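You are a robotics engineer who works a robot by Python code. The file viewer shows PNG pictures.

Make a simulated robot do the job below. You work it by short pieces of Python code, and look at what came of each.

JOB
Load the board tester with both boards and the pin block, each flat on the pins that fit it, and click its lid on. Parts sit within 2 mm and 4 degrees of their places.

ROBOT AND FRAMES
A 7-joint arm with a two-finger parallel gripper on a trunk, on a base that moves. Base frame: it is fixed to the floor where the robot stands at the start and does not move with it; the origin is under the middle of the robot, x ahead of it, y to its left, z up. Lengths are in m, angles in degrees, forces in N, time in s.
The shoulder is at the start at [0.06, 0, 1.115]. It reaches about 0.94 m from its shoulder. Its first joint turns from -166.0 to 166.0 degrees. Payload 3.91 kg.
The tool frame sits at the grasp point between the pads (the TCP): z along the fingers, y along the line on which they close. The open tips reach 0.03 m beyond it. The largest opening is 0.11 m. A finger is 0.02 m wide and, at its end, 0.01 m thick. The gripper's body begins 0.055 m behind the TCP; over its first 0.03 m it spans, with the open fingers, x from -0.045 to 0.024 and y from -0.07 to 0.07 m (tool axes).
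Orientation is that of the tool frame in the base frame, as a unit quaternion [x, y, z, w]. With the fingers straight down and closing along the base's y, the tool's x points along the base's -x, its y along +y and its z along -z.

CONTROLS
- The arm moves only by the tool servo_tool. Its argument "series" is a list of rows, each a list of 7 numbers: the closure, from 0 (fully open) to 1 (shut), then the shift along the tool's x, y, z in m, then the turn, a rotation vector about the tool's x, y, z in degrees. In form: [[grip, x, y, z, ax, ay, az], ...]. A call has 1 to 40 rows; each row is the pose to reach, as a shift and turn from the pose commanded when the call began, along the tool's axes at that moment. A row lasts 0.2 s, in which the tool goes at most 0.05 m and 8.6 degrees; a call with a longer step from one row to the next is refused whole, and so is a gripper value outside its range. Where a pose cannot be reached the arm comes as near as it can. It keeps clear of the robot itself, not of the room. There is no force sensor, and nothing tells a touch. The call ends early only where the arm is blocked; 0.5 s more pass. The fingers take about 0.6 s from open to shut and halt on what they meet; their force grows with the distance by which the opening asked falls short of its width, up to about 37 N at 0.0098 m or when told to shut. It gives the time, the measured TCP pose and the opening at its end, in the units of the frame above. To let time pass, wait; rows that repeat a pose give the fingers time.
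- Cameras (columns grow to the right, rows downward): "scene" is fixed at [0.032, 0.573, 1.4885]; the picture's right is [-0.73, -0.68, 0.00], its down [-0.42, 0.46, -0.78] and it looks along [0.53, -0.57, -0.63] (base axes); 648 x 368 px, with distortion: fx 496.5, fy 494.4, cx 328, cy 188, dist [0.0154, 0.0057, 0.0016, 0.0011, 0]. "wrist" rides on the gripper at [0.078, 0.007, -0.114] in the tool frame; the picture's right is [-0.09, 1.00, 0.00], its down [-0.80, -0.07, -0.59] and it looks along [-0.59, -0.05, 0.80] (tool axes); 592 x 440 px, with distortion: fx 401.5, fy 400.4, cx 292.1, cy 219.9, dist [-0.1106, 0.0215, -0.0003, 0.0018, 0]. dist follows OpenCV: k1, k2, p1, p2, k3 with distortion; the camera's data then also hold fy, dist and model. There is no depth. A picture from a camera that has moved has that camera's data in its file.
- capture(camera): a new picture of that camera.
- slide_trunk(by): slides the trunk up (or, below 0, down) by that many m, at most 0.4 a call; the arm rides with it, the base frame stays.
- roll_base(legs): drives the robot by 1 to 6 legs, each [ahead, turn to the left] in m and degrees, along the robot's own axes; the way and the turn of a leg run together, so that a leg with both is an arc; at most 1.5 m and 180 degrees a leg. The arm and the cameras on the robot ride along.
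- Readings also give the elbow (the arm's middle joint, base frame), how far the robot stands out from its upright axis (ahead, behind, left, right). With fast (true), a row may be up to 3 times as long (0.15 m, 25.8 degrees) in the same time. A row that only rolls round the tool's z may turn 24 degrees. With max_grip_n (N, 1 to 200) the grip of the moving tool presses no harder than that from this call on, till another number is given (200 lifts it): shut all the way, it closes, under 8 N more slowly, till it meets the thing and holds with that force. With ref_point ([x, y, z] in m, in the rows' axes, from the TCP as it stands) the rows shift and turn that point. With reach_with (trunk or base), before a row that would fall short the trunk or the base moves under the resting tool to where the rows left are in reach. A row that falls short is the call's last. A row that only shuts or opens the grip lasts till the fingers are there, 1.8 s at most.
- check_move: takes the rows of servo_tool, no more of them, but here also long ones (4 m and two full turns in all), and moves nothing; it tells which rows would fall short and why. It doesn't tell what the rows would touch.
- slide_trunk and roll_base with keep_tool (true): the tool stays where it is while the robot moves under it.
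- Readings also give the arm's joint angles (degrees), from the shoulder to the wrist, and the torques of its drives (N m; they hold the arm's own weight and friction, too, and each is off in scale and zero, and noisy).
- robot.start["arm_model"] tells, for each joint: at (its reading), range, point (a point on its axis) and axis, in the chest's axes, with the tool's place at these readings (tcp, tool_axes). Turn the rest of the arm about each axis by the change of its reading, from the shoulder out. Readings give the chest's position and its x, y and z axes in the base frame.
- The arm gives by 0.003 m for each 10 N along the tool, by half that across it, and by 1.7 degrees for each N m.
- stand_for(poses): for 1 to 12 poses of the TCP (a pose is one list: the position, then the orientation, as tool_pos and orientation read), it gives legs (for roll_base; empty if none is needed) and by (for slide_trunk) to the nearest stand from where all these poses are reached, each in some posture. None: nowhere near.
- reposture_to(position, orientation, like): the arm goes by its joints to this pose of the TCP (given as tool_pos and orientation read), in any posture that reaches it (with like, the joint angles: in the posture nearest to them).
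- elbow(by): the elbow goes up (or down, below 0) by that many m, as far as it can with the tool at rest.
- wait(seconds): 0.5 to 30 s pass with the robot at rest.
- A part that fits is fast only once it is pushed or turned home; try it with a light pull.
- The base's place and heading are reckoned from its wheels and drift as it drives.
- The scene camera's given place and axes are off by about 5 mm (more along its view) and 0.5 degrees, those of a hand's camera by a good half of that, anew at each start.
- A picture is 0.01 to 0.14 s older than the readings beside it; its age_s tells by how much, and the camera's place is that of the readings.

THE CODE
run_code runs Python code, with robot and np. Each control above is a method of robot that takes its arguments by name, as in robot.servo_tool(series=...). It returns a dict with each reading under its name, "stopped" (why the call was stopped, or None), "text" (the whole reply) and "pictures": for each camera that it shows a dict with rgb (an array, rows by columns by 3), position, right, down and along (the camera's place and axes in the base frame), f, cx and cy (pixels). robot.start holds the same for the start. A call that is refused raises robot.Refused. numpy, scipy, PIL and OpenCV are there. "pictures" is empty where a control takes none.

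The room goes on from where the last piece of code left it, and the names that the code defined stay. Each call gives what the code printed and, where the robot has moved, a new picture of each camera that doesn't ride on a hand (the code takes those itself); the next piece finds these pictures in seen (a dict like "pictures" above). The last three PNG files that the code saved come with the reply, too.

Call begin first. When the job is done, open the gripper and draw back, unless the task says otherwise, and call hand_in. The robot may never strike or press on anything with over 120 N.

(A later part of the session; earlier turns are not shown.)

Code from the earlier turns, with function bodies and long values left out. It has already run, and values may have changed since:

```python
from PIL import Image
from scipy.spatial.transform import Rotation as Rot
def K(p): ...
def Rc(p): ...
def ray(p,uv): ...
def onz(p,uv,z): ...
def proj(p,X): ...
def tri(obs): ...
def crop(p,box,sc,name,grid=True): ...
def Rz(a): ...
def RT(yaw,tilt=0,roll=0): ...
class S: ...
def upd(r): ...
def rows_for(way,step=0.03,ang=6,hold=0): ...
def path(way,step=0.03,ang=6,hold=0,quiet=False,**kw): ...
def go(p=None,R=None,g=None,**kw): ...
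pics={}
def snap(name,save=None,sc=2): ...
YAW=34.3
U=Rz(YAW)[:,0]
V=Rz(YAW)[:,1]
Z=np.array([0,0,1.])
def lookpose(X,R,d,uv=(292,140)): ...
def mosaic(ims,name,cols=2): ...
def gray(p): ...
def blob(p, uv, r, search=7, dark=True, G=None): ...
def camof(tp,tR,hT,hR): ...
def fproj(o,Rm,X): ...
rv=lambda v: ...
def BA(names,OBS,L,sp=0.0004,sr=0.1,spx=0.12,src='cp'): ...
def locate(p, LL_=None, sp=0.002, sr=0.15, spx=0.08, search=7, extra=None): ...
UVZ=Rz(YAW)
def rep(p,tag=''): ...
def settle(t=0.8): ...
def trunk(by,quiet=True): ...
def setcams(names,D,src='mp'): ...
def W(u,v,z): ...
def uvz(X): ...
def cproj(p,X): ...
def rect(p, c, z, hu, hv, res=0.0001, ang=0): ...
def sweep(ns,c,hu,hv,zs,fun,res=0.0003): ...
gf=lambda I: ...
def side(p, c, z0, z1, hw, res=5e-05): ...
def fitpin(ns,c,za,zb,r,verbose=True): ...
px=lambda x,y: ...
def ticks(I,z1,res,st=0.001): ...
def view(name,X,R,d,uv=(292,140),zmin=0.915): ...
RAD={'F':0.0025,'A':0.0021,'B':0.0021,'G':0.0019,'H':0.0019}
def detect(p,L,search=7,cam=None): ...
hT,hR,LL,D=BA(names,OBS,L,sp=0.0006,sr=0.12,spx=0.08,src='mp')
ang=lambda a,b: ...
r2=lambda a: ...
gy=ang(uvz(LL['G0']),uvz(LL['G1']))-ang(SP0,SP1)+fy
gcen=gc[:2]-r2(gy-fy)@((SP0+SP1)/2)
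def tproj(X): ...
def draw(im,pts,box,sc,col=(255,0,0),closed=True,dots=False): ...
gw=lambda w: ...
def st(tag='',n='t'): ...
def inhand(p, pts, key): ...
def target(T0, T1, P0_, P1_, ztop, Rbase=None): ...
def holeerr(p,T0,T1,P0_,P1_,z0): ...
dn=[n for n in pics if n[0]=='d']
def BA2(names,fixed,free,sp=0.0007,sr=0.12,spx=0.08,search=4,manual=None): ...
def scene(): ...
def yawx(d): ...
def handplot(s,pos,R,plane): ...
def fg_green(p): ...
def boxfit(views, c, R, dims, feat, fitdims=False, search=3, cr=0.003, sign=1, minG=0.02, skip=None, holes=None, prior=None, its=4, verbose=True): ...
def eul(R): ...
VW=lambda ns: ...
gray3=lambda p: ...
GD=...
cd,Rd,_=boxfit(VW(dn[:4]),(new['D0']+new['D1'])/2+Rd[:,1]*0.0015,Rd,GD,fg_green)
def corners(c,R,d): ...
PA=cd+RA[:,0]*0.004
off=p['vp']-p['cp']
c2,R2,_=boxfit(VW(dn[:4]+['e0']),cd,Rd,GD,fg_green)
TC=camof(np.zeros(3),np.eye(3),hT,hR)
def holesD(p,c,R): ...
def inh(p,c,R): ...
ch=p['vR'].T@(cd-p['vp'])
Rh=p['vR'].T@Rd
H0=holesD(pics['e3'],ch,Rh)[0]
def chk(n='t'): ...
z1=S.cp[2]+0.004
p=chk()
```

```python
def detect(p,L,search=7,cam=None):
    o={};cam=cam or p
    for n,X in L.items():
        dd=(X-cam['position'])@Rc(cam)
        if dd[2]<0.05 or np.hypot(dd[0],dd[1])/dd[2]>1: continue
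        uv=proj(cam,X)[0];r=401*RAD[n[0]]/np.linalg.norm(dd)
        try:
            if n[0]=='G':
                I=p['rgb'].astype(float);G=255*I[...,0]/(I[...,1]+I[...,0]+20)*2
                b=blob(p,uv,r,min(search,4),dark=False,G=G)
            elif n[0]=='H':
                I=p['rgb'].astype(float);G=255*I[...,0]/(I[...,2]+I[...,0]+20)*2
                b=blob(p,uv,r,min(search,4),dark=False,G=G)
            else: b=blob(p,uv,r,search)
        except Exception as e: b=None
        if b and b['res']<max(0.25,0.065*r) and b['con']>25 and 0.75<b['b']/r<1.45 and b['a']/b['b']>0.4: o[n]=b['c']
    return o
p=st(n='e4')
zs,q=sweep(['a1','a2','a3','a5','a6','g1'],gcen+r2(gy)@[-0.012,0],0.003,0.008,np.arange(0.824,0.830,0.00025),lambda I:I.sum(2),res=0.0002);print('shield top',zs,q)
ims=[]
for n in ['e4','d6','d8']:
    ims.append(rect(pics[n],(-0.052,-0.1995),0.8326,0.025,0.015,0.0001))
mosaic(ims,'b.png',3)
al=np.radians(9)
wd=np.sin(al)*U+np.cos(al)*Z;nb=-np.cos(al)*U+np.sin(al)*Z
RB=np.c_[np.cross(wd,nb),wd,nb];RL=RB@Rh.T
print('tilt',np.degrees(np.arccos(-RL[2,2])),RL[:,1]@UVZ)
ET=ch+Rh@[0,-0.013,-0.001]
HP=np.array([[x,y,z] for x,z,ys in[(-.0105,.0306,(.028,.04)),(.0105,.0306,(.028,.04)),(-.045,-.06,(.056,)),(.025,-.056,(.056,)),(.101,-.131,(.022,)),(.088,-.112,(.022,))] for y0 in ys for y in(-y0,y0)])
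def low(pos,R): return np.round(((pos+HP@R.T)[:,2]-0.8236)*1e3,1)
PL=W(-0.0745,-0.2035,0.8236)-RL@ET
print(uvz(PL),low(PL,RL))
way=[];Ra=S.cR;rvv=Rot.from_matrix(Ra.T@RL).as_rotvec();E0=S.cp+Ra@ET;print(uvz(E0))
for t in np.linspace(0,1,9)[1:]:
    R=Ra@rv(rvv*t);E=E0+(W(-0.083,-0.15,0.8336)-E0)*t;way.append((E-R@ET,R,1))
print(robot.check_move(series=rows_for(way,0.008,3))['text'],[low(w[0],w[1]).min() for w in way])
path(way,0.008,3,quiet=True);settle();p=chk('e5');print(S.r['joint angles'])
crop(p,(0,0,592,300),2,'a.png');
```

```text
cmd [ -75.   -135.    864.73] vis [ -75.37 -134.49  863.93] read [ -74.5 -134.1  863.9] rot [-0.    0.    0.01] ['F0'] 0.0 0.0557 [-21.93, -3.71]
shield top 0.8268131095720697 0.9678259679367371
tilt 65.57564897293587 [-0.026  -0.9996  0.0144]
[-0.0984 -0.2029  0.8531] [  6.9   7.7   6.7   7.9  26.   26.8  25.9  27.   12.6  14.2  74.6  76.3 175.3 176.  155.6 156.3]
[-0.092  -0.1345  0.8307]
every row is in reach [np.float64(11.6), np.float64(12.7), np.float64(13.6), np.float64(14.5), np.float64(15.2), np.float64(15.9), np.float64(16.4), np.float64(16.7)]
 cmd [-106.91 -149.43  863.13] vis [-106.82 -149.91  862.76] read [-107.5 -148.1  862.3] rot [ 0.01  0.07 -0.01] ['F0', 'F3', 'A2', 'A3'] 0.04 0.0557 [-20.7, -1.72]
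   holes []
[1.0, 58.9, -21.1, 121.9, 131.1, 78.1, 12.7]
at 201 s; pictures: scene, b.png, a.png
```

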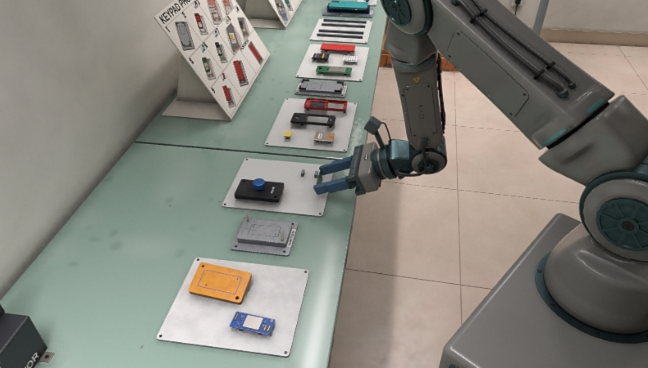

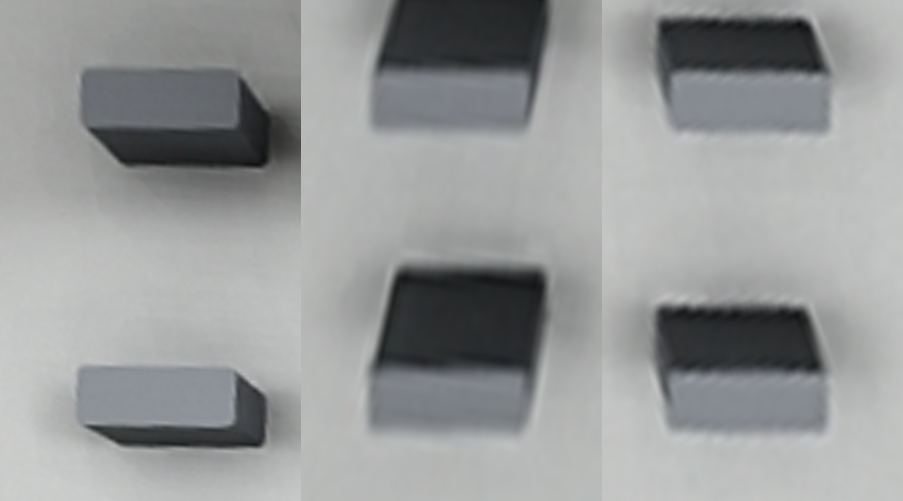

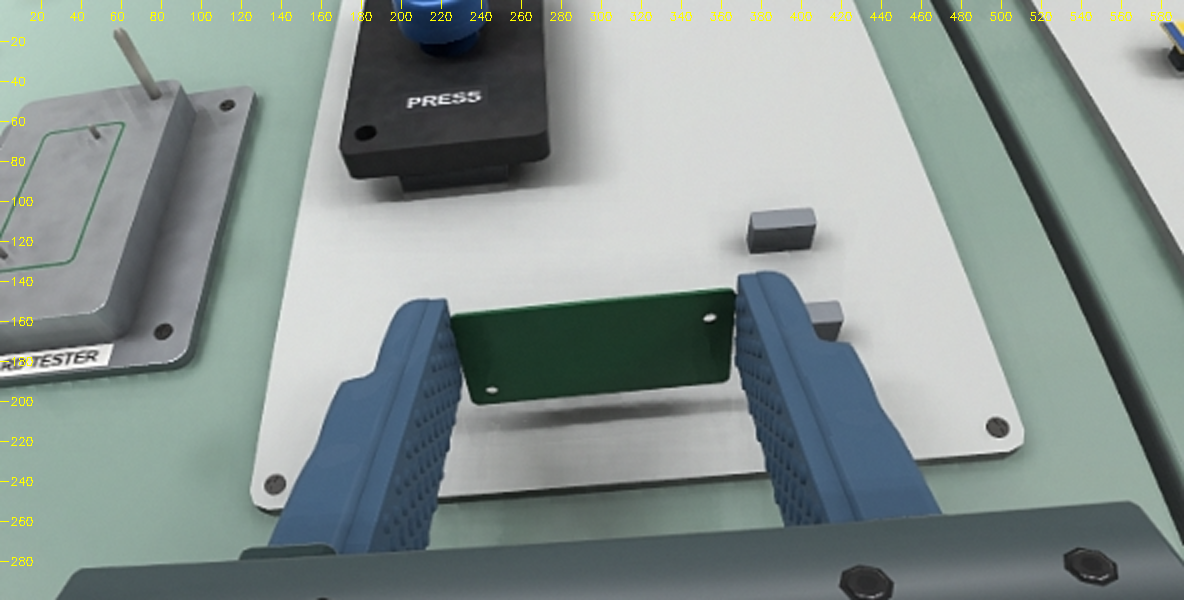

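```python
def edge(p): 
    e=uvz(p['vp']+p['vR']@ET);print('   edge',np.round(e*1e3,2),'lean',np.round(np.degrees(np.arcsin((p['vR']@Rh[:,1])@U)),2));return e
path([(W(-0.081,-0.2035,0.8326)-RL@ET,RL,1),(W(-0.078,-0.2035,0.8266)-RL@ET,RL,1)],0.006,3,quiet=True);settle();p=chk();e=edge(p)
goal=np.array([-0.0746,-0.2035,0.8246])
go(S.cp+UVZ@(goal-e),step=0.002,quiet=True);settle();p=chk();e=edge(p)
crop(p,(180,90,420,240),5,'a.png');
```

```text
cmd [-101.91 -202.93  856.13] vis [-101.83 -202.86  856.11] read [-102.1 -202.4  856.3] rot [-0.    0.   -0.01] ['F3'] 0.0 0.0557 [-22.0, -2.2]
   holes []
   edge [ -77.92 -203.44  826.58] lean 9.0
 cmd [ -98.58 -202.99  854.16] vis [ -98.38 -202.92  854.44] read [ -98.1 -203.4  854.3] rot [ 0.   -0.    0.01] ['F3'] 0.0 0.0557 [-21.95, -2.33]
   holes []
   edge [ -74.47 -203.48  824.91] lean 9.0
at 206 s; pictures: scene, a.png
```

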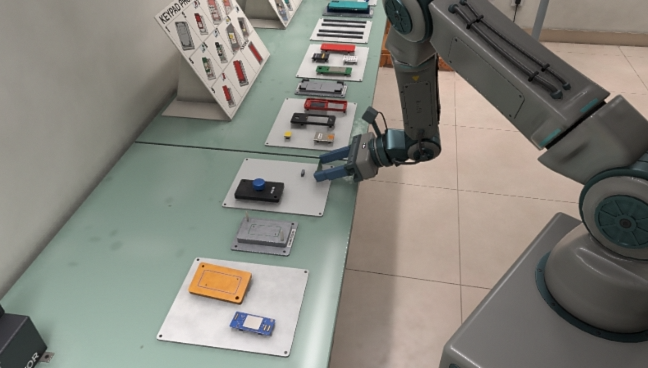

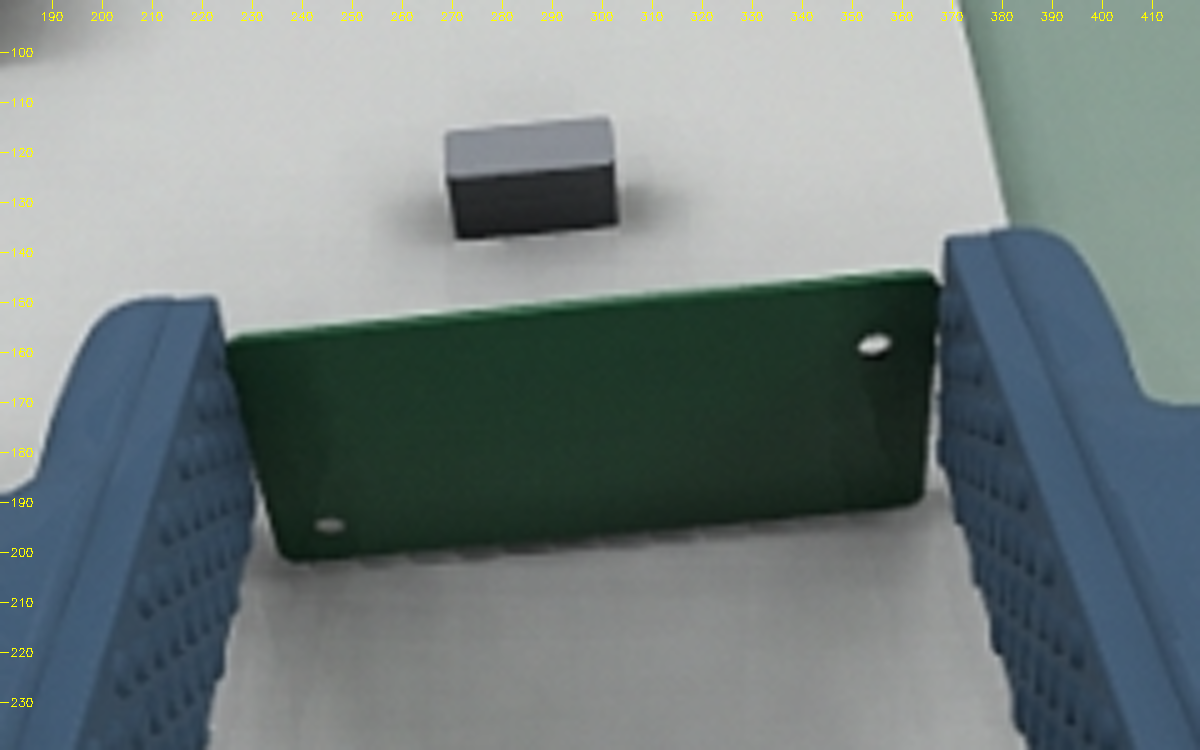

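```python
def boxlines(im,p,box,sc,u0,u1,v0,v1,z0,z1,col=(255,0,0)):
    for z in(z0,z1): draw(im,cproj(p,[W(u0,v0,z),W(u0,v1,z),W(u1,v1,z),W(u1,v0,z)]),box,sc,col)
box=np.array((250,100,320,150));im=crop(p,box,12,None)
boxlines(im,p,box,12,-0.0403,-0.0344,-0.2072,-0.1915,0.8236,0.8326)
Image.fromarray(im).save('b.png')
box=np.array((0,0,592,300));im=crop(p,box,2,None)
draw(im,cproj(p,list(LL.values()))[[i for i,k in enumerate(LL) if k[0]!='B']],box,2,dots=True);Image.fromarray(im).save('a.png')
for k in('A3','A2','F0'):
    uv=cproj(p,LL[k])[0];print(k,uv,blob(p,uv,401*.0021/np.linalg.norm(LL[k]-p['cam']['position']),4))
```

```text
A3 [387.6818 232.0668] {'c': array([387.6547, 232.6541]), 'a': 6.098601818084717, 'b': 6.9118194580078125, 'res': np.float64(1.070860658243557), 'con': np.float64(8.972869820030034)}
A2 [ 16.2118 259.9867] {'c': array([ 16.765 , 260.2119]), 'a': 4.680217266082764, 'b': 6.0320940017700195, 'res': np.float64(0.07337913968550004), 'con': np.float64(141.36095646797008)}
F0 [-22.3866 179.8802] None
at 206 s; pictures: b.png, a.png
```

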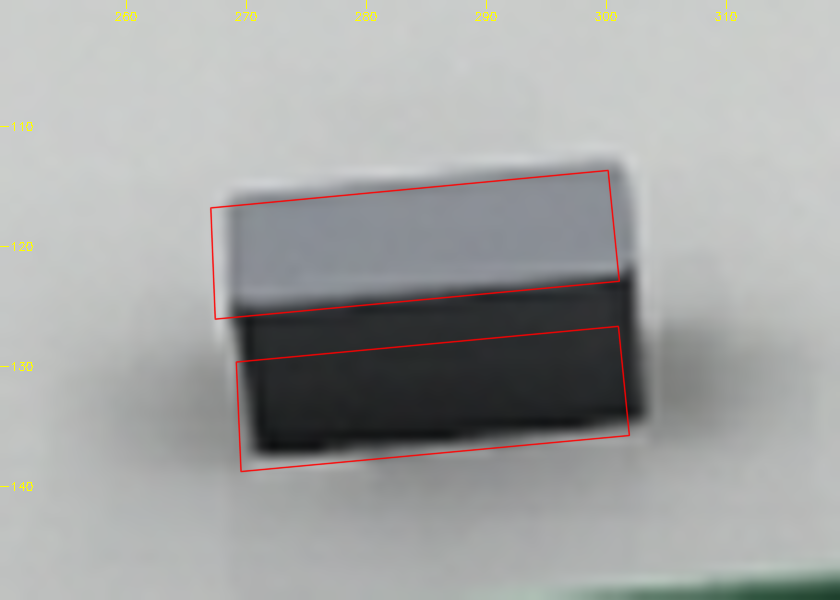

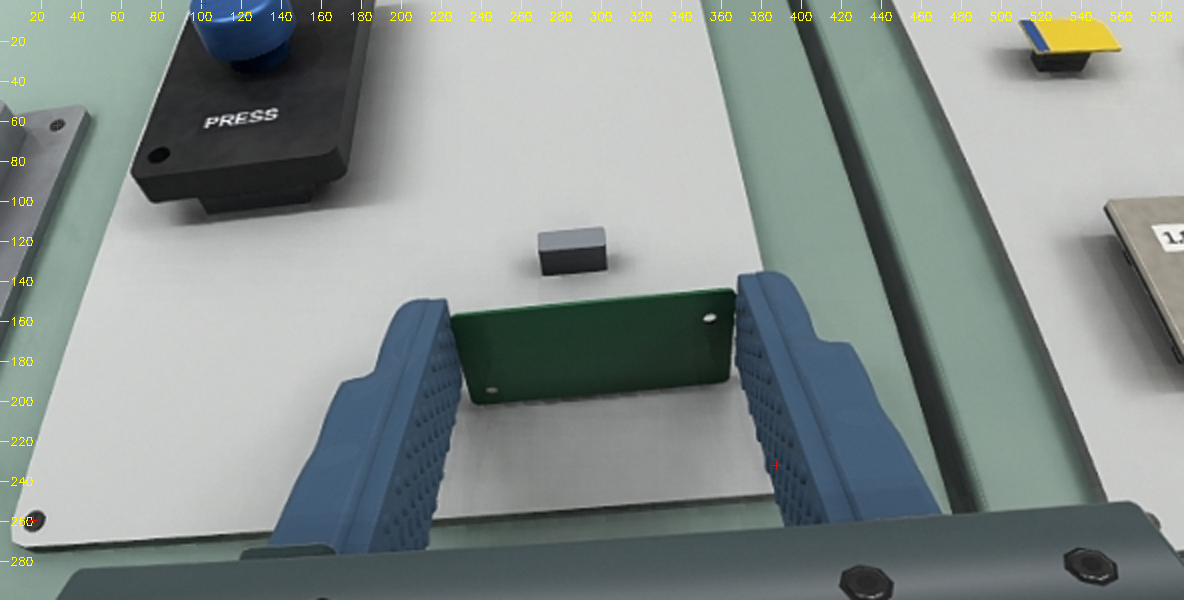

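```python
def holes2(p):
    return [np.round(blob(p,uv,2.3,2,dark=False)['c'],2) for uv in[(245.5,194.7),(354.4,158.5)]]
print(holes2(p))
go(S.cp+U*0.0005-Z*0.001,quiet=True);settle();p=chk();e=edge(p);print(holes2(p),S.r['joint torques'])
crop(p,(180,90,420,240),5,'a.png');
```

```text
[array([245.5 , 194.56]), array([354.38, 158.38])]
 cmd [ -98.08 -202.99  853.16] vis [ -98.06 -202.69  853.28] read [ -98.  -202.1  854. ] rot [-0.01  0.01 -0.01] ['F3'] 0.0 0.0557 [-21.92, -2.43]
   holes []
   edge [ -74.15 -203.27  823.75] lean 9.01
[array([245.49, 194.58]), array([354.36, 158.38])] [0.58, -21.92, -3.0, -2.43, 0.34, 1.11, -0.03]
at 208 s; pictures: scene, a.png
```

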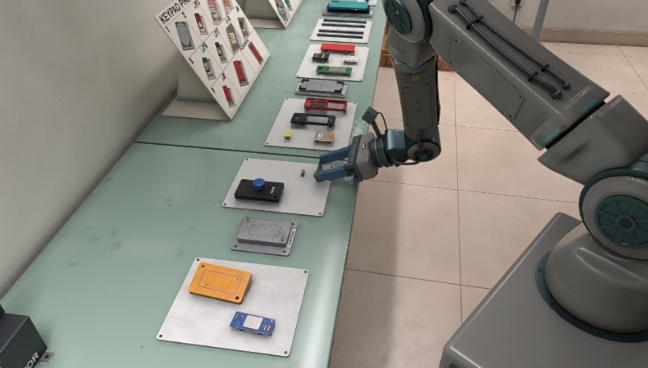

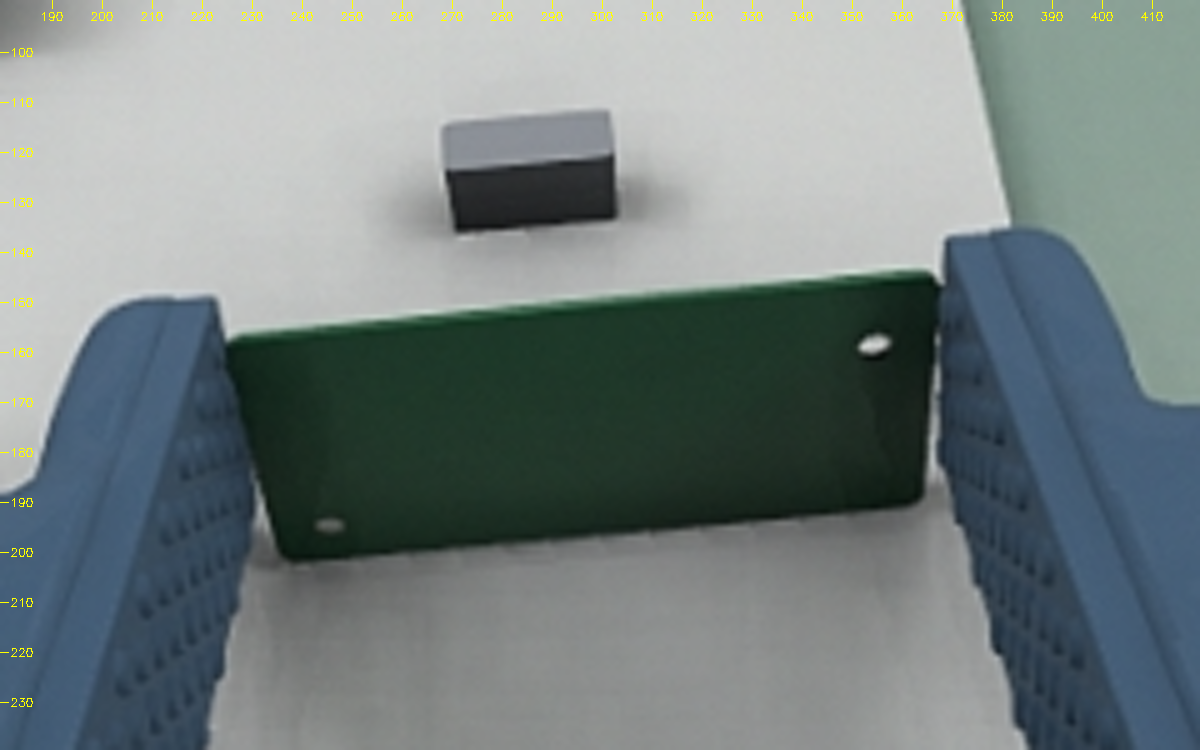

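```python
go(S.cp-Z*0.0007,quiet=True);settle();p=chk();e=edge(p);print(holes2(p),S.r['joint torques'])
crop(p,(180,90,420,240),5,'a.png');
```

```text
cmd [ -98.08 -202.99  852.46] vis [ -98.07 -202.68  853.27] read [ -98.  -202.1  854. ] rot [-0.01  0.01 -0.01] ['F3'] 0.0 0.0557 [-21.99, -2.46]
   holes []
   edge [ -74.17 -203.26  823.73] lean 9.01
[array([245.5, 194.6]), array([354.37, 158.37])] [0.37, -21.99, -2.74, -2.46, 0.31, 1.11, -0.02]
at 209 s; pictures: scene, a.png
```

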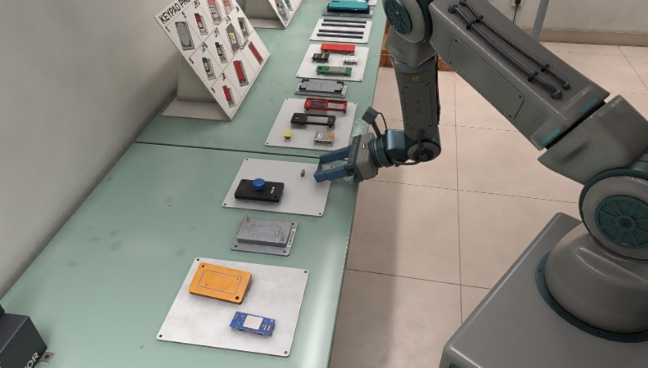

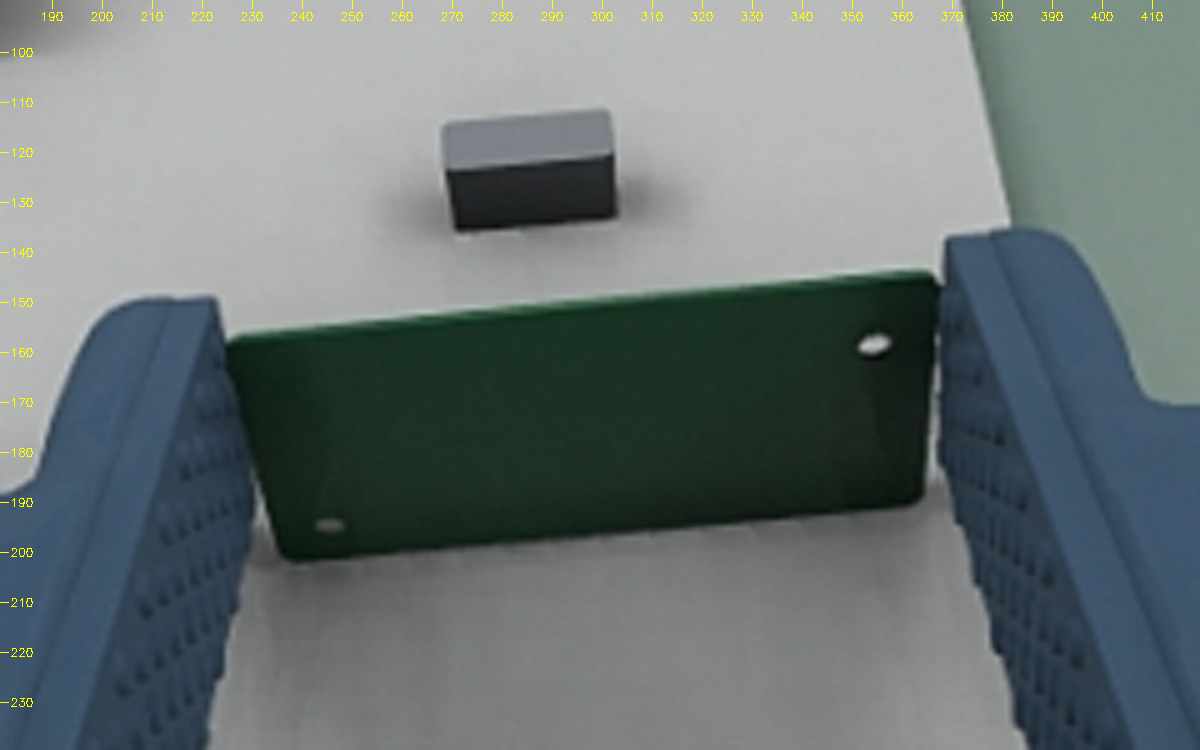

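```python
rows=[[gw(w),0,0,0,0,0,0] for w in(0.054,0.056,0.058,0.060,0.062,0.064,0.066)]
r=robot.servo_tool(series=rows);upd(r);S.g=gw(0.066);settle(1.5)
p=st(n='e6');crop(p,(180,90,420,240),5,'a.png');
```

```text
cmd [ -98.08 -202.99  852.46] vis [ -97.78 -202.93  852.77] read [ -97.5 -202.3  853.4] rot [-0.01  0.01  0.  ] ['F3', 'A3'] 0.0 0.0658 [-21.82, -2.37]
at 213 s; pictures: scene, a.png
```

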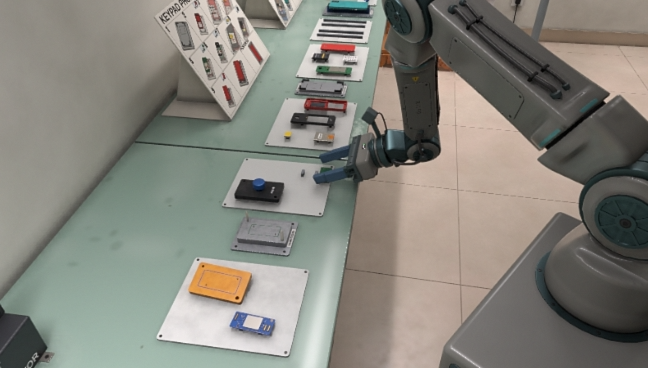

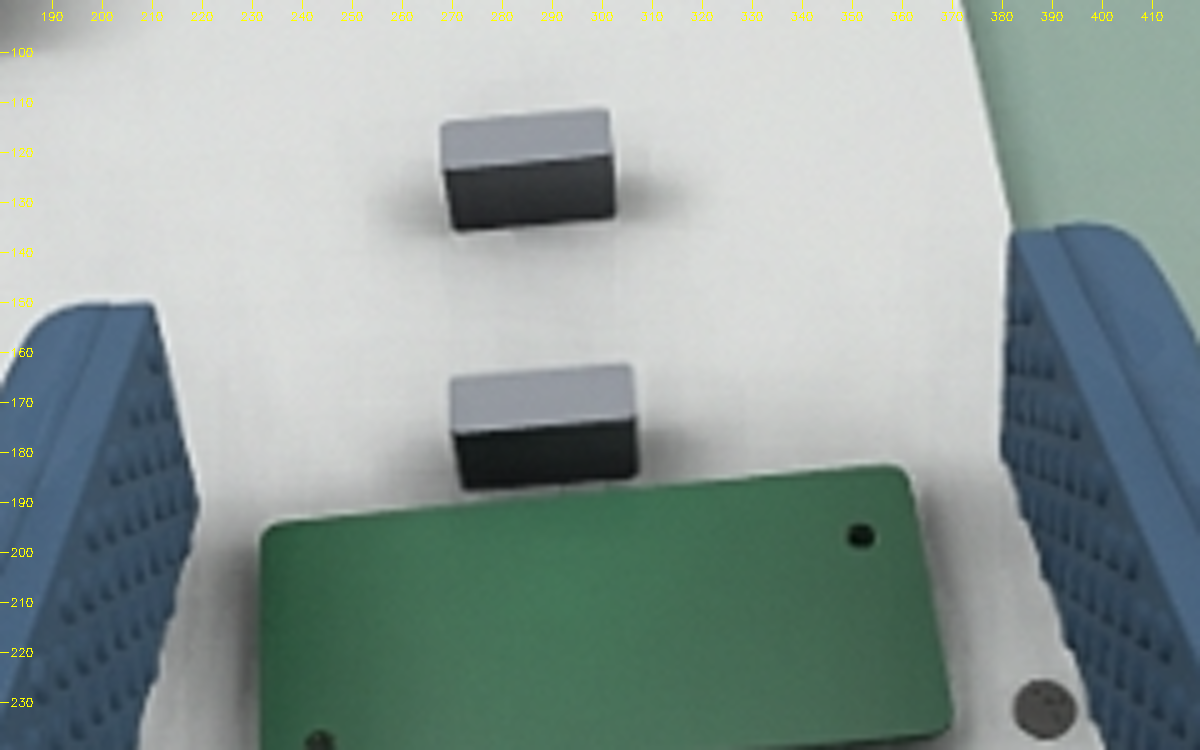

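```python
go(g=gw(0.08),hold=1,quiet=True)
go(S.cp+Z*0.02,step=0.01,quiet=True)
EC=W(-0.085,-0.2035,0.826)
hn=[]
for i,(dy,t,d) in enumerate([(0,65,0.2),(0,45,0.23),(25,50,0.22),(-25,55,0.22),(0,5,0.22)]):
    R=RT(YAW-180+dy,t);pp=lookpose(EC,R,d,(292,130))
    while low(pp,R).min()<25: d+=0.01;pp=lookpose(EC,R,d,(292,130))
    c=robot.check_move(series=rows_for([(pp,R,0)]))['text']
    if 'every row' not in c: print(i,c);continue
    go(pp,R,quiet=True);settle(0.6);p=st(n='h%d'%i);p['mp']=0.4*p['cp']+0.6*p['tp'];hn.append('h%d'%i)
mosaic([pics[n]['rgb'][:290] for n in hn],'a.png',3)
```

```text
cmd [-159.48 -204.54  872.53] vis [-159.74 -204.42  874.01] read [-158.8 -204.4  873.6] rot [ 0.08  0.18 -0.1 ] ['F0', 'F3', 'A2', 'A3'] 0.019 0.0797 [-20.67, -2.02]
 cmd [-142.69 -204.91  904.52] vis [-143.93 -204.68  905.07] read [-143.3 -202.2  905.1] rot [-0.18  0.08  0.07] ['F0', 'A2', 'A3'] 0.02 0.0797 [-19.61, -3.45]
 cmd [-138.85 -229.76  890.22] vis [-138.52 -229.    890.82] read [-138.4 -227.   891.5] rot [ 0.01 -0.11 -0.06] ['F0', 'A2', 'A3'] 0.032 0.0797 [-22.97, -3.77]
 cmd [-144.59 -176.86  884.76] vis [-145.49 -175.77  885.8 ] read [-144.5 -177.1  886.1] rot [ 0.15  0.09 -0.01] ['F0', 'A2', 'A3'] 0.052 0.0797 [-18.43, -1.84]
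 cmd [ -81.94 -204.54  913.77] vis [ -81.08 -203.96  914.96] read [ -81.1 -202.5  915.2] rot [-0.05 -0.   -0.07] ['A2', 'A3'] 0.003 0.0797 [-22.79, -4.89]
at 226 s; pictures: scene, a.png
```

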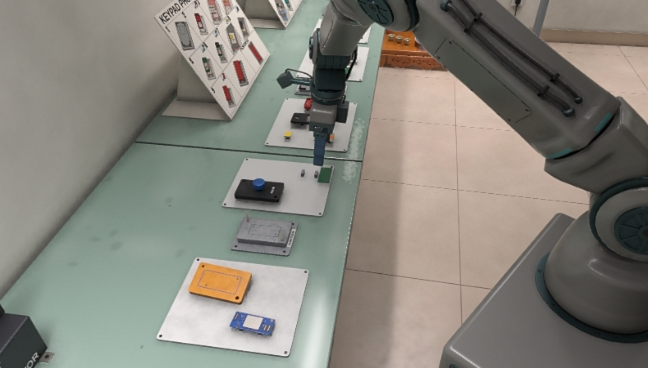

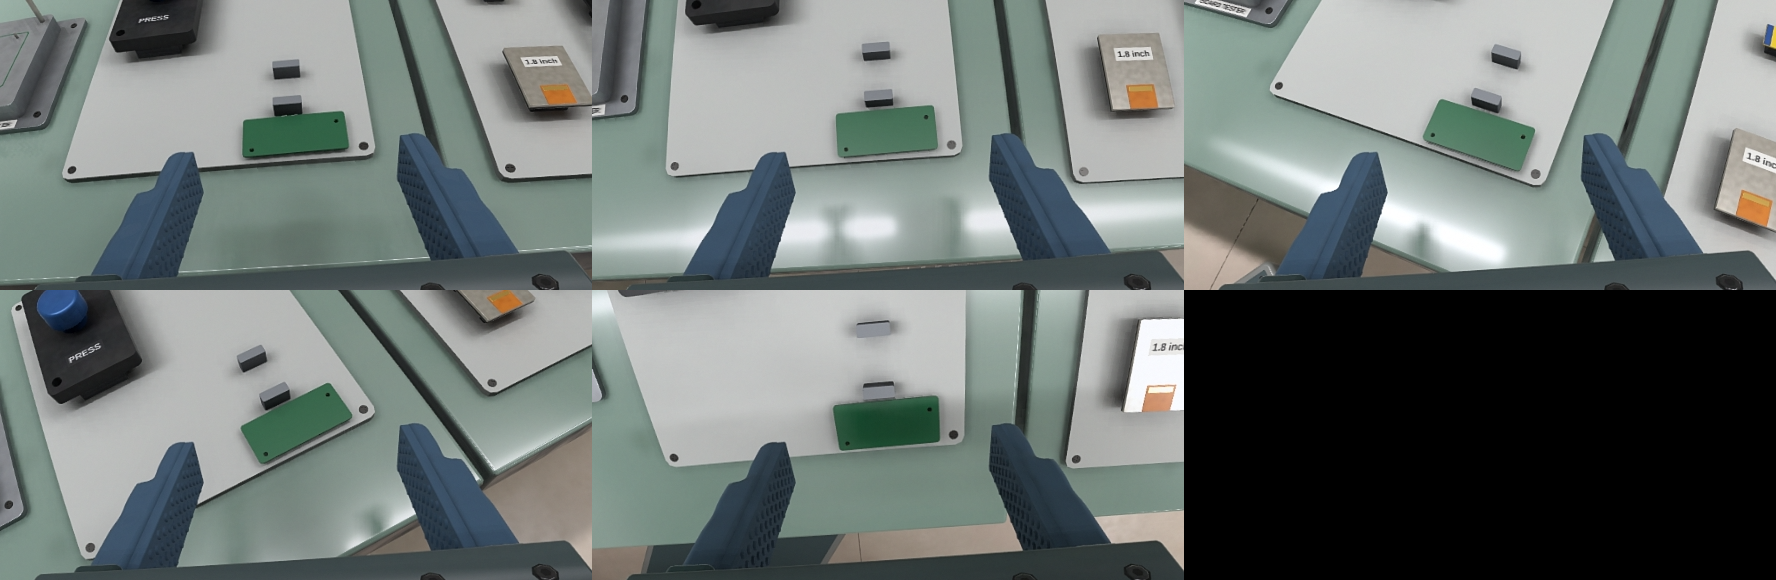

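```python
fr={'D0':onz(pics['h1']['cam'],(846-592,149.5),0.8268)[0],'D1':onz(pics['h1']['cam'],(926-592,117),0.8268)[0]}
new=BA2(hn,LL,fr,search=4)
Re=Rz(YAW-90);ce=(new['D0']+new['D1'])/2+Re[:,1]*0.0015
ce,Re,_=boxfit(VW(hn),ce,Re,GD,gray3)
print(uvz(ce)*1e3,eul(Re),[np.round(Re.T@(new[k]-ce)*1e3,2) for k in('D0','D1')]);print(uvz(corners(ce,Re,GD))*1e3)
mosaic([rect(pics[n],(-0.09,-0.2035),0.8236,0.025,0.045,0.00015) for n in hn[:4]],'a.png',2)
```

```text
h0 ['F0', 'F3', 'A2', 'A3', 'D0', 'D1'] 0.031
h1 ['F0', 'A2', 'A3', 'D0', 'D1'] 0.037
h2 ['F0', 'A2', 'A3', 'D0', 'D1'] 0.047
h3 ['F0', 'A2', 'A3', 'D0', 'D1'] 0.04
h4 ['A2', 'A3', 'D0', 'D1'] 0.019
D0 [ -95.04 -179.4   826.48]
D1 [ -79.62 -225.42  826.41]
n 367 med 0.201 dims [56.01 26.07  1.  ]
[ -86.2497 -202.4282  826.3387] [-89.46   0.05   3.61] [array([-23.11,  -8.55,   0.66]), array([23.06,  6.41, -0.31])]
[[ -99.5247 -174.5471  825.5426]
 [ -73.5061 -174.3017  827.1843]
 [ -72.9747 -230.3093  827.1348]
 [ -98.9933 -230.5547  825.4931]
 [ -99.4617 -174.5456  824.5446]
 [ -73.4431 -174.3002  826.1863]
 [ -72.9117 -230.3078  826.1368]
 [ -98.9304 -230.5532  824.4951]]
at 226 s; pictures: a.png
```

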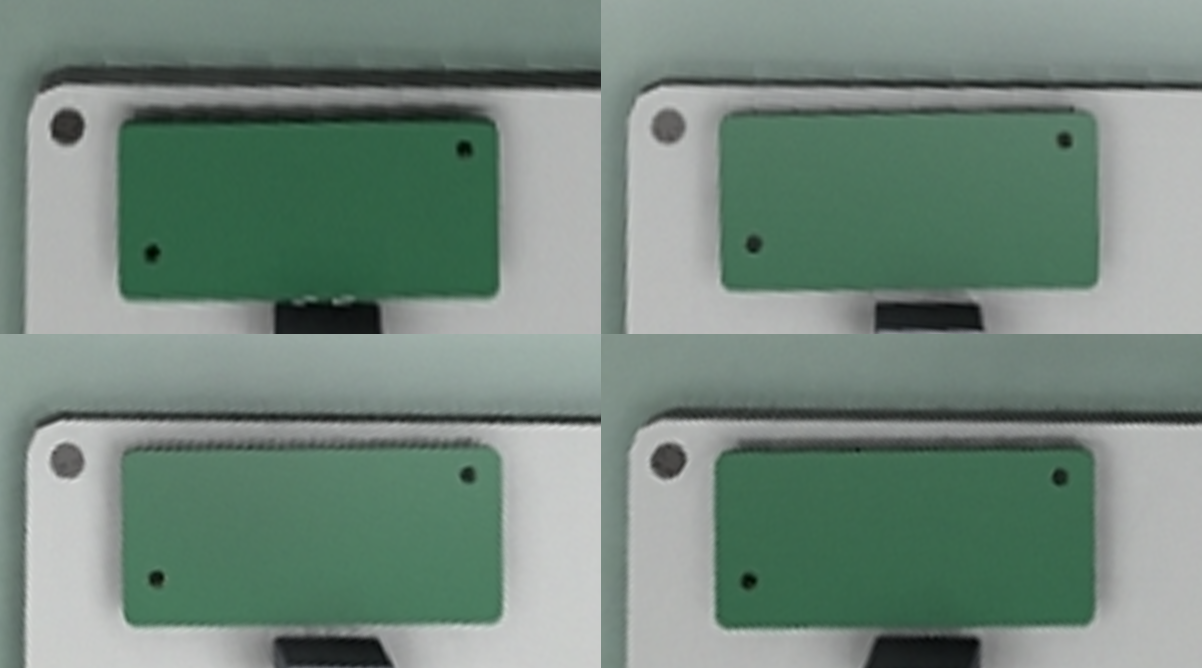

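```python
Re=Rz(YAW-89.54);ce=(new['D0']+new['D1'])/2+Re[:,1]*0.0015;ce[2]=0.8266
LL.update({k:new[k] for k in('D0','D1')})
RP=RT(YAW-180+0.46,64);C1=np.array([-0.0103,0,0.0306])
def corner(p,C=C1):
    e=uvz(p['vp']+p['vR']@C);print('   corner',np.round(e*1e3,2));return e
gp=lambda g,R,C:W(*g)-R@C
goal=np.array([-0.092,uvz(ce)[1],0.8236])
path([(gp(goal+[0,0,0.04],RT(YAW-180,35),C1),RT(YAW-180,35),gw(0.068)),(gp(goal+[0,0,0.02],RP,C1),RP,gw(0.068))],step=0.015,ang=5,quiet=True);settle();p=st();e=corner(p)
print(low(gp(goal,RP,C1),RP))
go(S.cp+UVZ@(goal+[0,0,0.003]-e),step=0.005,quiet=True);settle();p=st();e=corner(p)
go(S.cp+UVZ@(goal+[0,0,0.0003]-e),step=0.002,quiet=True);settle();p=st();e=corner(p)
crop(p,(180,120,420,270),5,'a.png');
```

```text
cmd [-114.99 -202.59  866.27] vis [-115.51 -202.74  866.68] read [-115.3 -200.5  866.4] rot [ 0.11 -0.07 -0.11] ['F0', 'F3', 'A2', 'A3', 'D1'] 0.038 0.0676 [-21.54, -2.8]
   corner [ -92.49 -202.55  844.04]
[ -0.2  -0.2  -0.2  -0.2  18.7  18.7  18.7  18.7   8.5   8.5  69.7  69.7 170.9 170.9 150.9 150.9]
 cmd [-114.49 -202.43  848.83] vis [-114.48 -202.34  849.68] read [-115.  -201.1  849.3] rot [ 0.03 -0.04 -0.14] ['F3', 'D0'] 0.004 0.0676 [-22.19, -2.41]
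   corner [ -91.48 -202.2   827.03]
 cmd [-115.01 -202.64  845.71] vis [-115.05 -202.43  846.07] read [-115.  -201.3  844.9] rot [ 0.15 -0.07 -0.11] ['F3', 'D0', 'D1'] 0.008 0.0676 [-21.96, -2.58]
   corner [ -92.04 -202.23  823.42]
at 233 s; pictures: scene, a.png
```

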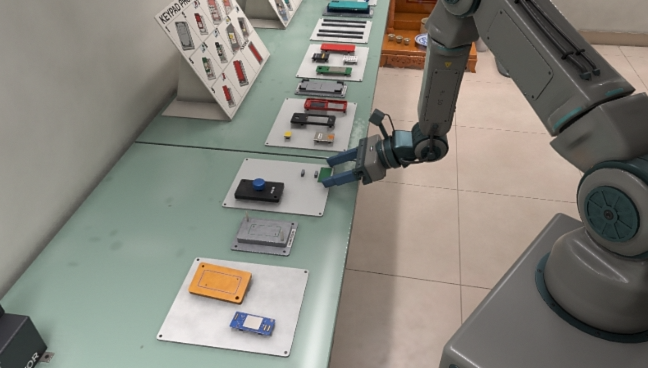

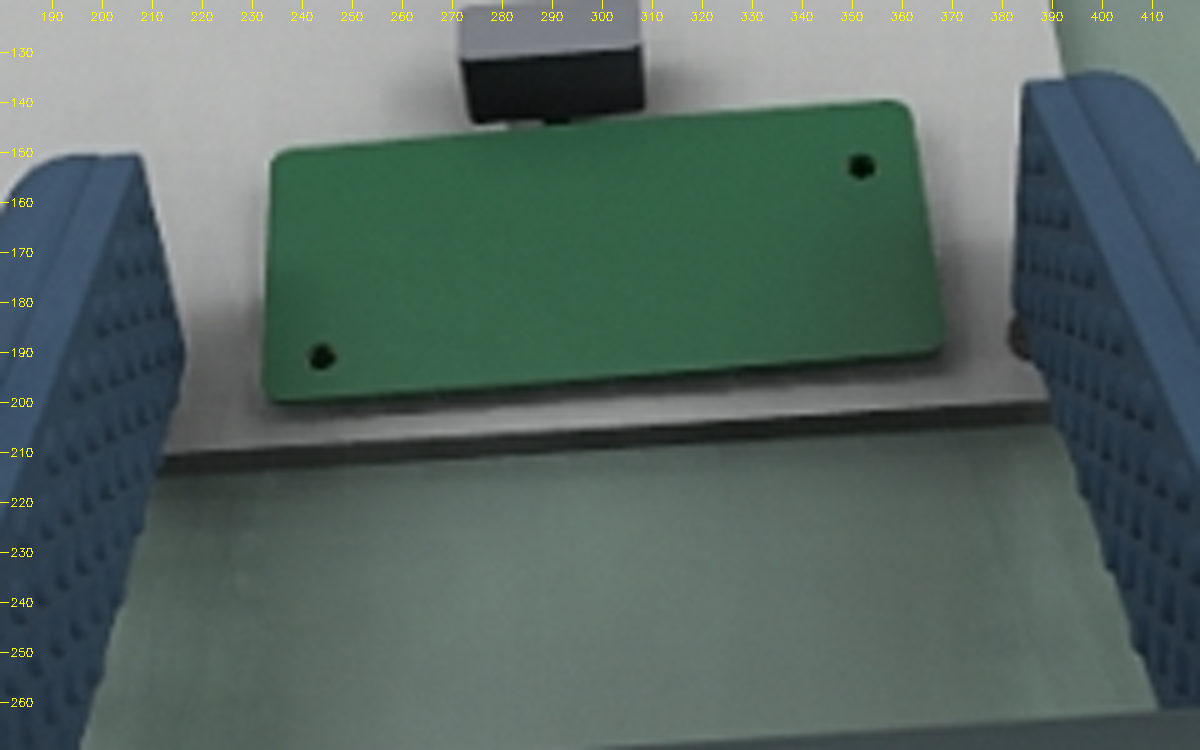

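```python
go(S.cp-Z*0.001,quiet=True);settle();p=st();e=corner(p);print(S.r['joint torques'])
```

```text
cmd [-115.01 -202.64  844.71] vis [-115.54 -202.46  846.38] read [-115.1 -201.2  844.6] rot [ 0.08 -0.08 -0.16] ['F3', 'D0'] 0.005 0.0678 [-20.36, -2.13]
   corner [ -92.52 -202.31  823.74]
[0.3, -20.36, -0.17, -2.13, 0.11, 0.6, -0.01]
at 234 s; pictures: scene
```

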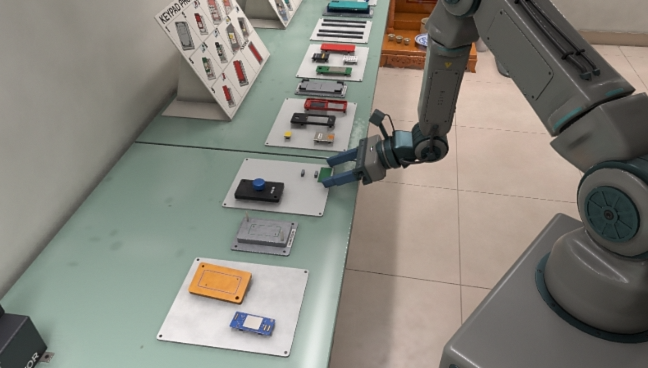

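```python
go(S.cp+Z*0.0007,quiet=True);settle();p=st(n='i0');e=corner(p)
ch=p['vR'].T@(ce-p['vp']);Rh=p['vR'].T@Re
go(g=gw(0.060),hold=2,quiet=True,max_grip_n=5);settle(0.5)
go(g=1,hold=3,quiet=True,max_grip_n=5);settle(1.0);p=st(n='i1');print(holesD(p,ch,Rh))
for k in('D0','D1'): LL.pop(k)
go(S.cp+Z*0.004-U*0.001,step=0.002,quiet=True);settle(1);p=st(n='i2');print(holesD(p,ch,Rh))
settle(3);p=st(n='i3');print(holesD(p,ch,Rh))
mosaic([crop(pics[n],(180,110,420,240),5,None) for n in('i1','i3')],'a.png',1)
```

```text
cmd [-115.01 -202.64  845.41] vis [-115.55 -202.47  846.39] read [-115.1 -201.2  844.6] rot [ 0.08 -0.08 -0.16] ['F3', 'D0'] 0.005 0.0678 [-20.53, -2.02]
   corner [ -92.53 -202.32  823.75]
 cmd [-115.01 -202.64  845.41] vis [-115.46 -202.83  846.  ] read [-115.3 -201.7  844.6] rot [ 0.13 -0.15  0.  ] ['F3', 'D0', 'D1'] 0.01 0.0557 [-20.17, -1.94]
[[(array([-0.023, -0.009,  0.   ]), array([243.0951, 190.1702])), (array([0.023, 0.006, 0.   ]), array([351.0265, 152.2441]))]]
 cmd [-116.01 -202.64  849.41] vis [-115.08 -202.52  849.35] read [-114.7 -202.5  850. ] rot [-0.01  0.01  0.  ] ['F3'] 0.0 0.0557 [-22.01, -2.68]
[[(array([-0.023, -0.009,  0.   ]), array([243.0903, 190.0625]))]]
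 cmd [-116.01 -202.64  849.41] vis [-115.06 -202.53  849.37] read [-114.7 -202.5  850. ] rot [-0.01  0.01  0.  ] ['F3'] 0.0 0.0557 [-21.89, -2.51]
[[(array([-0.023, -0.009,  0.   ]), array([243.0995, 190.0422]))]]
at 244 s; pictures: scene, a.png
```

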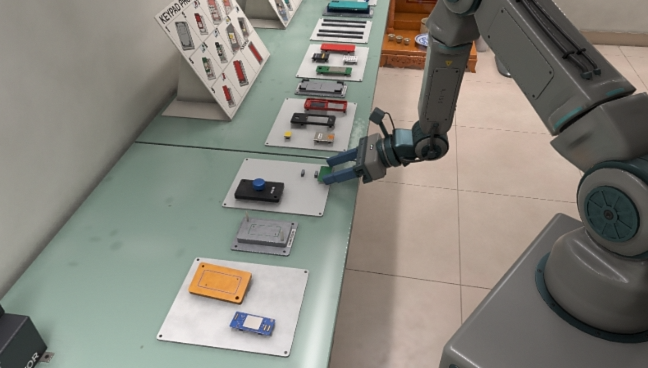

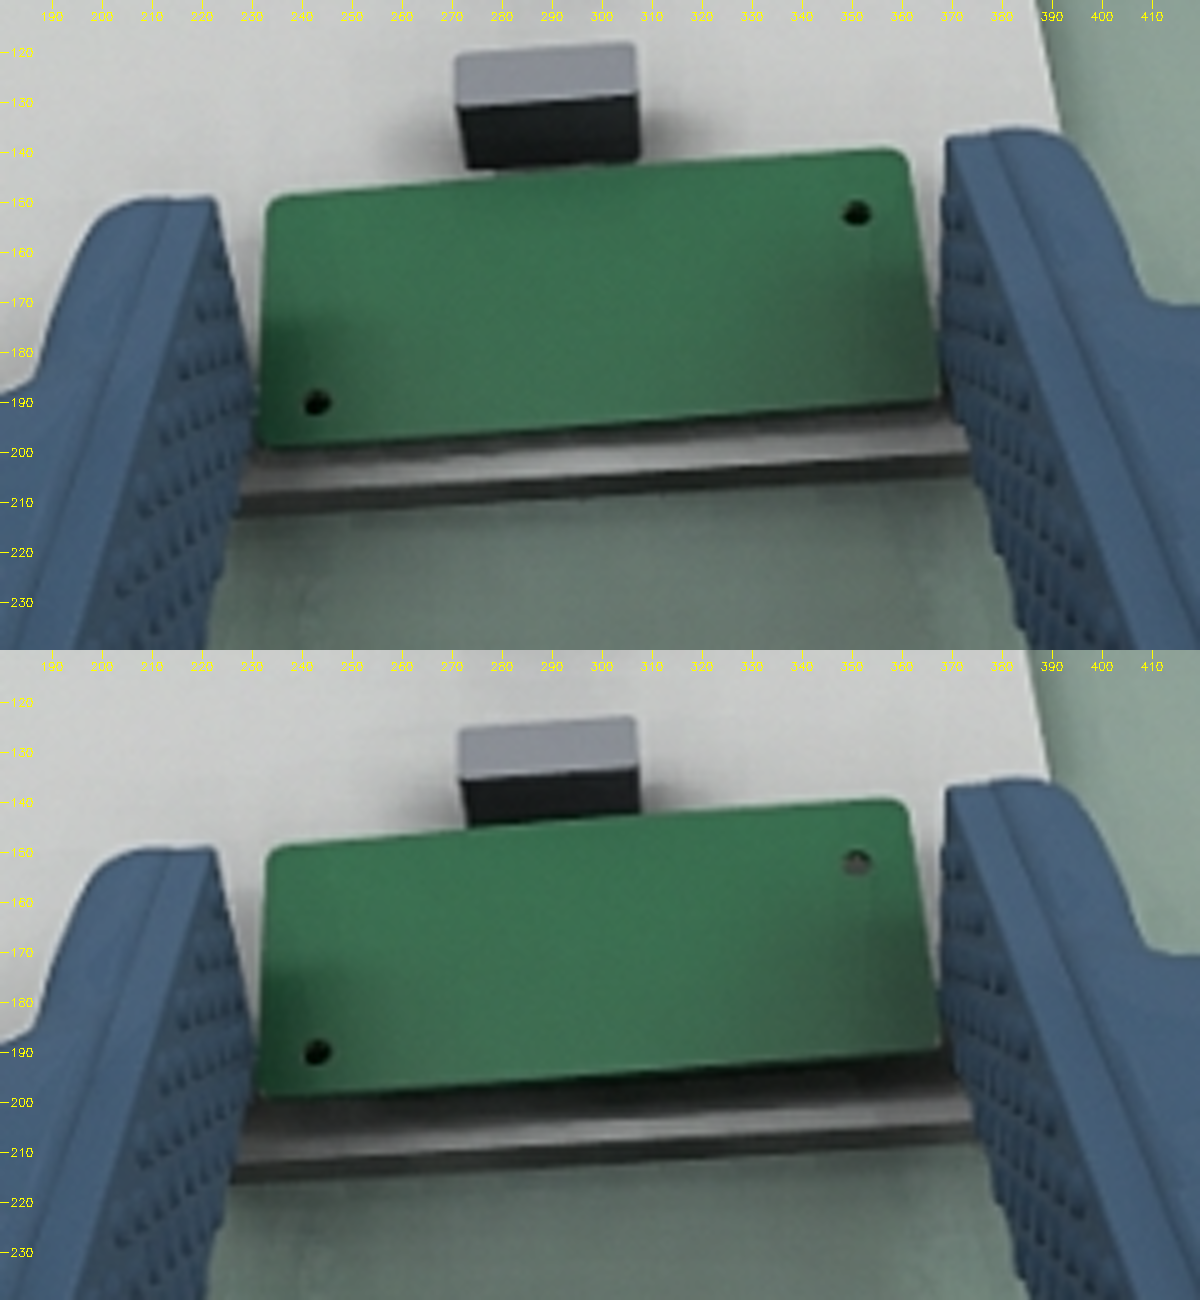

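```python
BPts=corners(ch,Rh,GD)
def pose_low(u,v,R,h):
    pos=W(u,v,0)-R@ch;pos[2]=0
    pos[2]=0.8236+h-min((BPts@R.T)[:,2].min(),(HP@R.T)[:,2].min());return pos
def chk2(n='t'):
    p=st(n=n);assert p['w']>0.05;return p
way=[(pose_low(-0.088,-0.2024,RP,0.006),RP,1),(pose_low(-0.088,-0.15,RP,0.006),RP,1),(pose_low(-0.07,-0.135,RP,0.006),RP,1)]
for t in(48,32,16,0):
    R=RT(YAW-180,t);way.append((pose_low(-0.06,-0.135,R,0.006),R,1))
print(robot.check_move(series=rows_for(way,0.007,4))['text'])
path(way,0.007,4,quiet=True);settle();chk2()
way=[(pose_low(-0.06,-0.135,RT(YAW+a),0.006),RT(YAW+a),1) for a in range(-150,1,30)]
print(robot.check_move(series=rows_for(way,0.007,5.1))['text'])
path(way,0.007,5.1,quiet=True);settle();p=chk2()
way=[(pose_low(-0.06,-0.135,RT(YAW,t),0.006),RT(YAW,t),1) for t in(-14,-28,-42,-56)]
c=robot.check_move(series=rows_for(way,0.007,3.6))['text'];print(c,low(*way[-1][:2]),S.r['joint angles'])
crop(p,(0,0,592,300),2,'a.png');
```

```text
every row is in reach
 cmd [ -55.19 -134.89  877.2 ] vis [ -55.84 -134.29  877.61] read [ -56.3 -133.5  877.7] rot [-0.04  0.01 -0.07] ['F0', 'A3'] 0.002 0.0557 [-22.81, -4.71]
every row is in reach
 cmd [ -64.81 -135.11  877.2 ] vis [ -63.65 -134.26  876.39] read [ -64.8 -134.   875.9] rot [ 0.   -0.01 -0.01] ['F0'] 0.001 0.0557 [-22.92, -5.21]
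every row is in reach [ 24.8  24.8  24.8  24.8   7.3   7.3   7.3   7.3 104.  104.   43.8  43.8  22.7  22.7  22.8  22.8] [5.9, 48.3, 8.5, 95.3, -10.5, 37.1, -26.0]
at 259 s; pictures: scene, a.png
```

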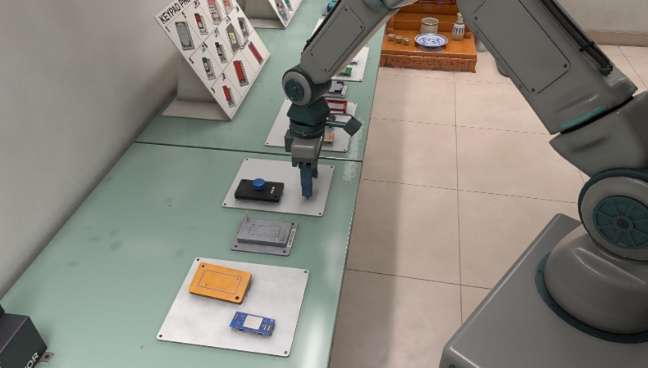

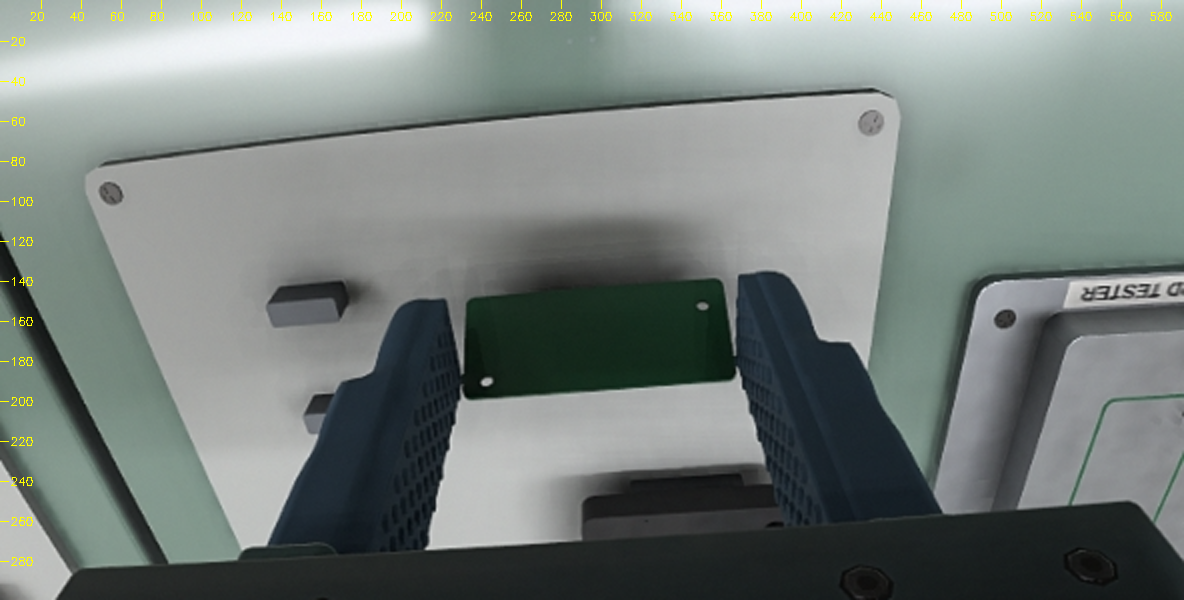

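```python
path(way,0.007,3.6,quiet=True);settle();p=chk2();print(S.r['joint angles'])
def lowest(p): 
    h=(p['vp']+BPts@p['vR'].T)[:,2].min()-0.8236;print('   board low',round(h*1e3,2),'hand',low(p['vp'],p['vR']).min());return h
h=lowest(p)
go(S.cp-Z*(h-0.002),step=0.002,quiet=True);settle();p=chk2();h=lowest(p)
crop(p,(0,0,592,300),2,'a.png');
```

```text
cmd [ -92.02 -135.11  856.76] vis [ -91.9  -133.16  856.6 ] read [ -91.9 -133.2  856.6] rot [0. 0. 0.] [] 0 0.0557 [-19.06, -0.65]
[57.4, 69.3, 48.1, 121.4, -28.5, -20.7, -48.8]
   board low 5.84 hand 7.2
 cmd [ -92.02 -135.11  852.92] vis [ -93.09 -132.96  853.6 ] read [ -93.1 -133.   853.6] rot [0. 0. 0.] [] 0 0.0557 [-18.79, -0.55]
   board low 2.84 hand 4.2
at 265 s; pictures: scene, a.png
```

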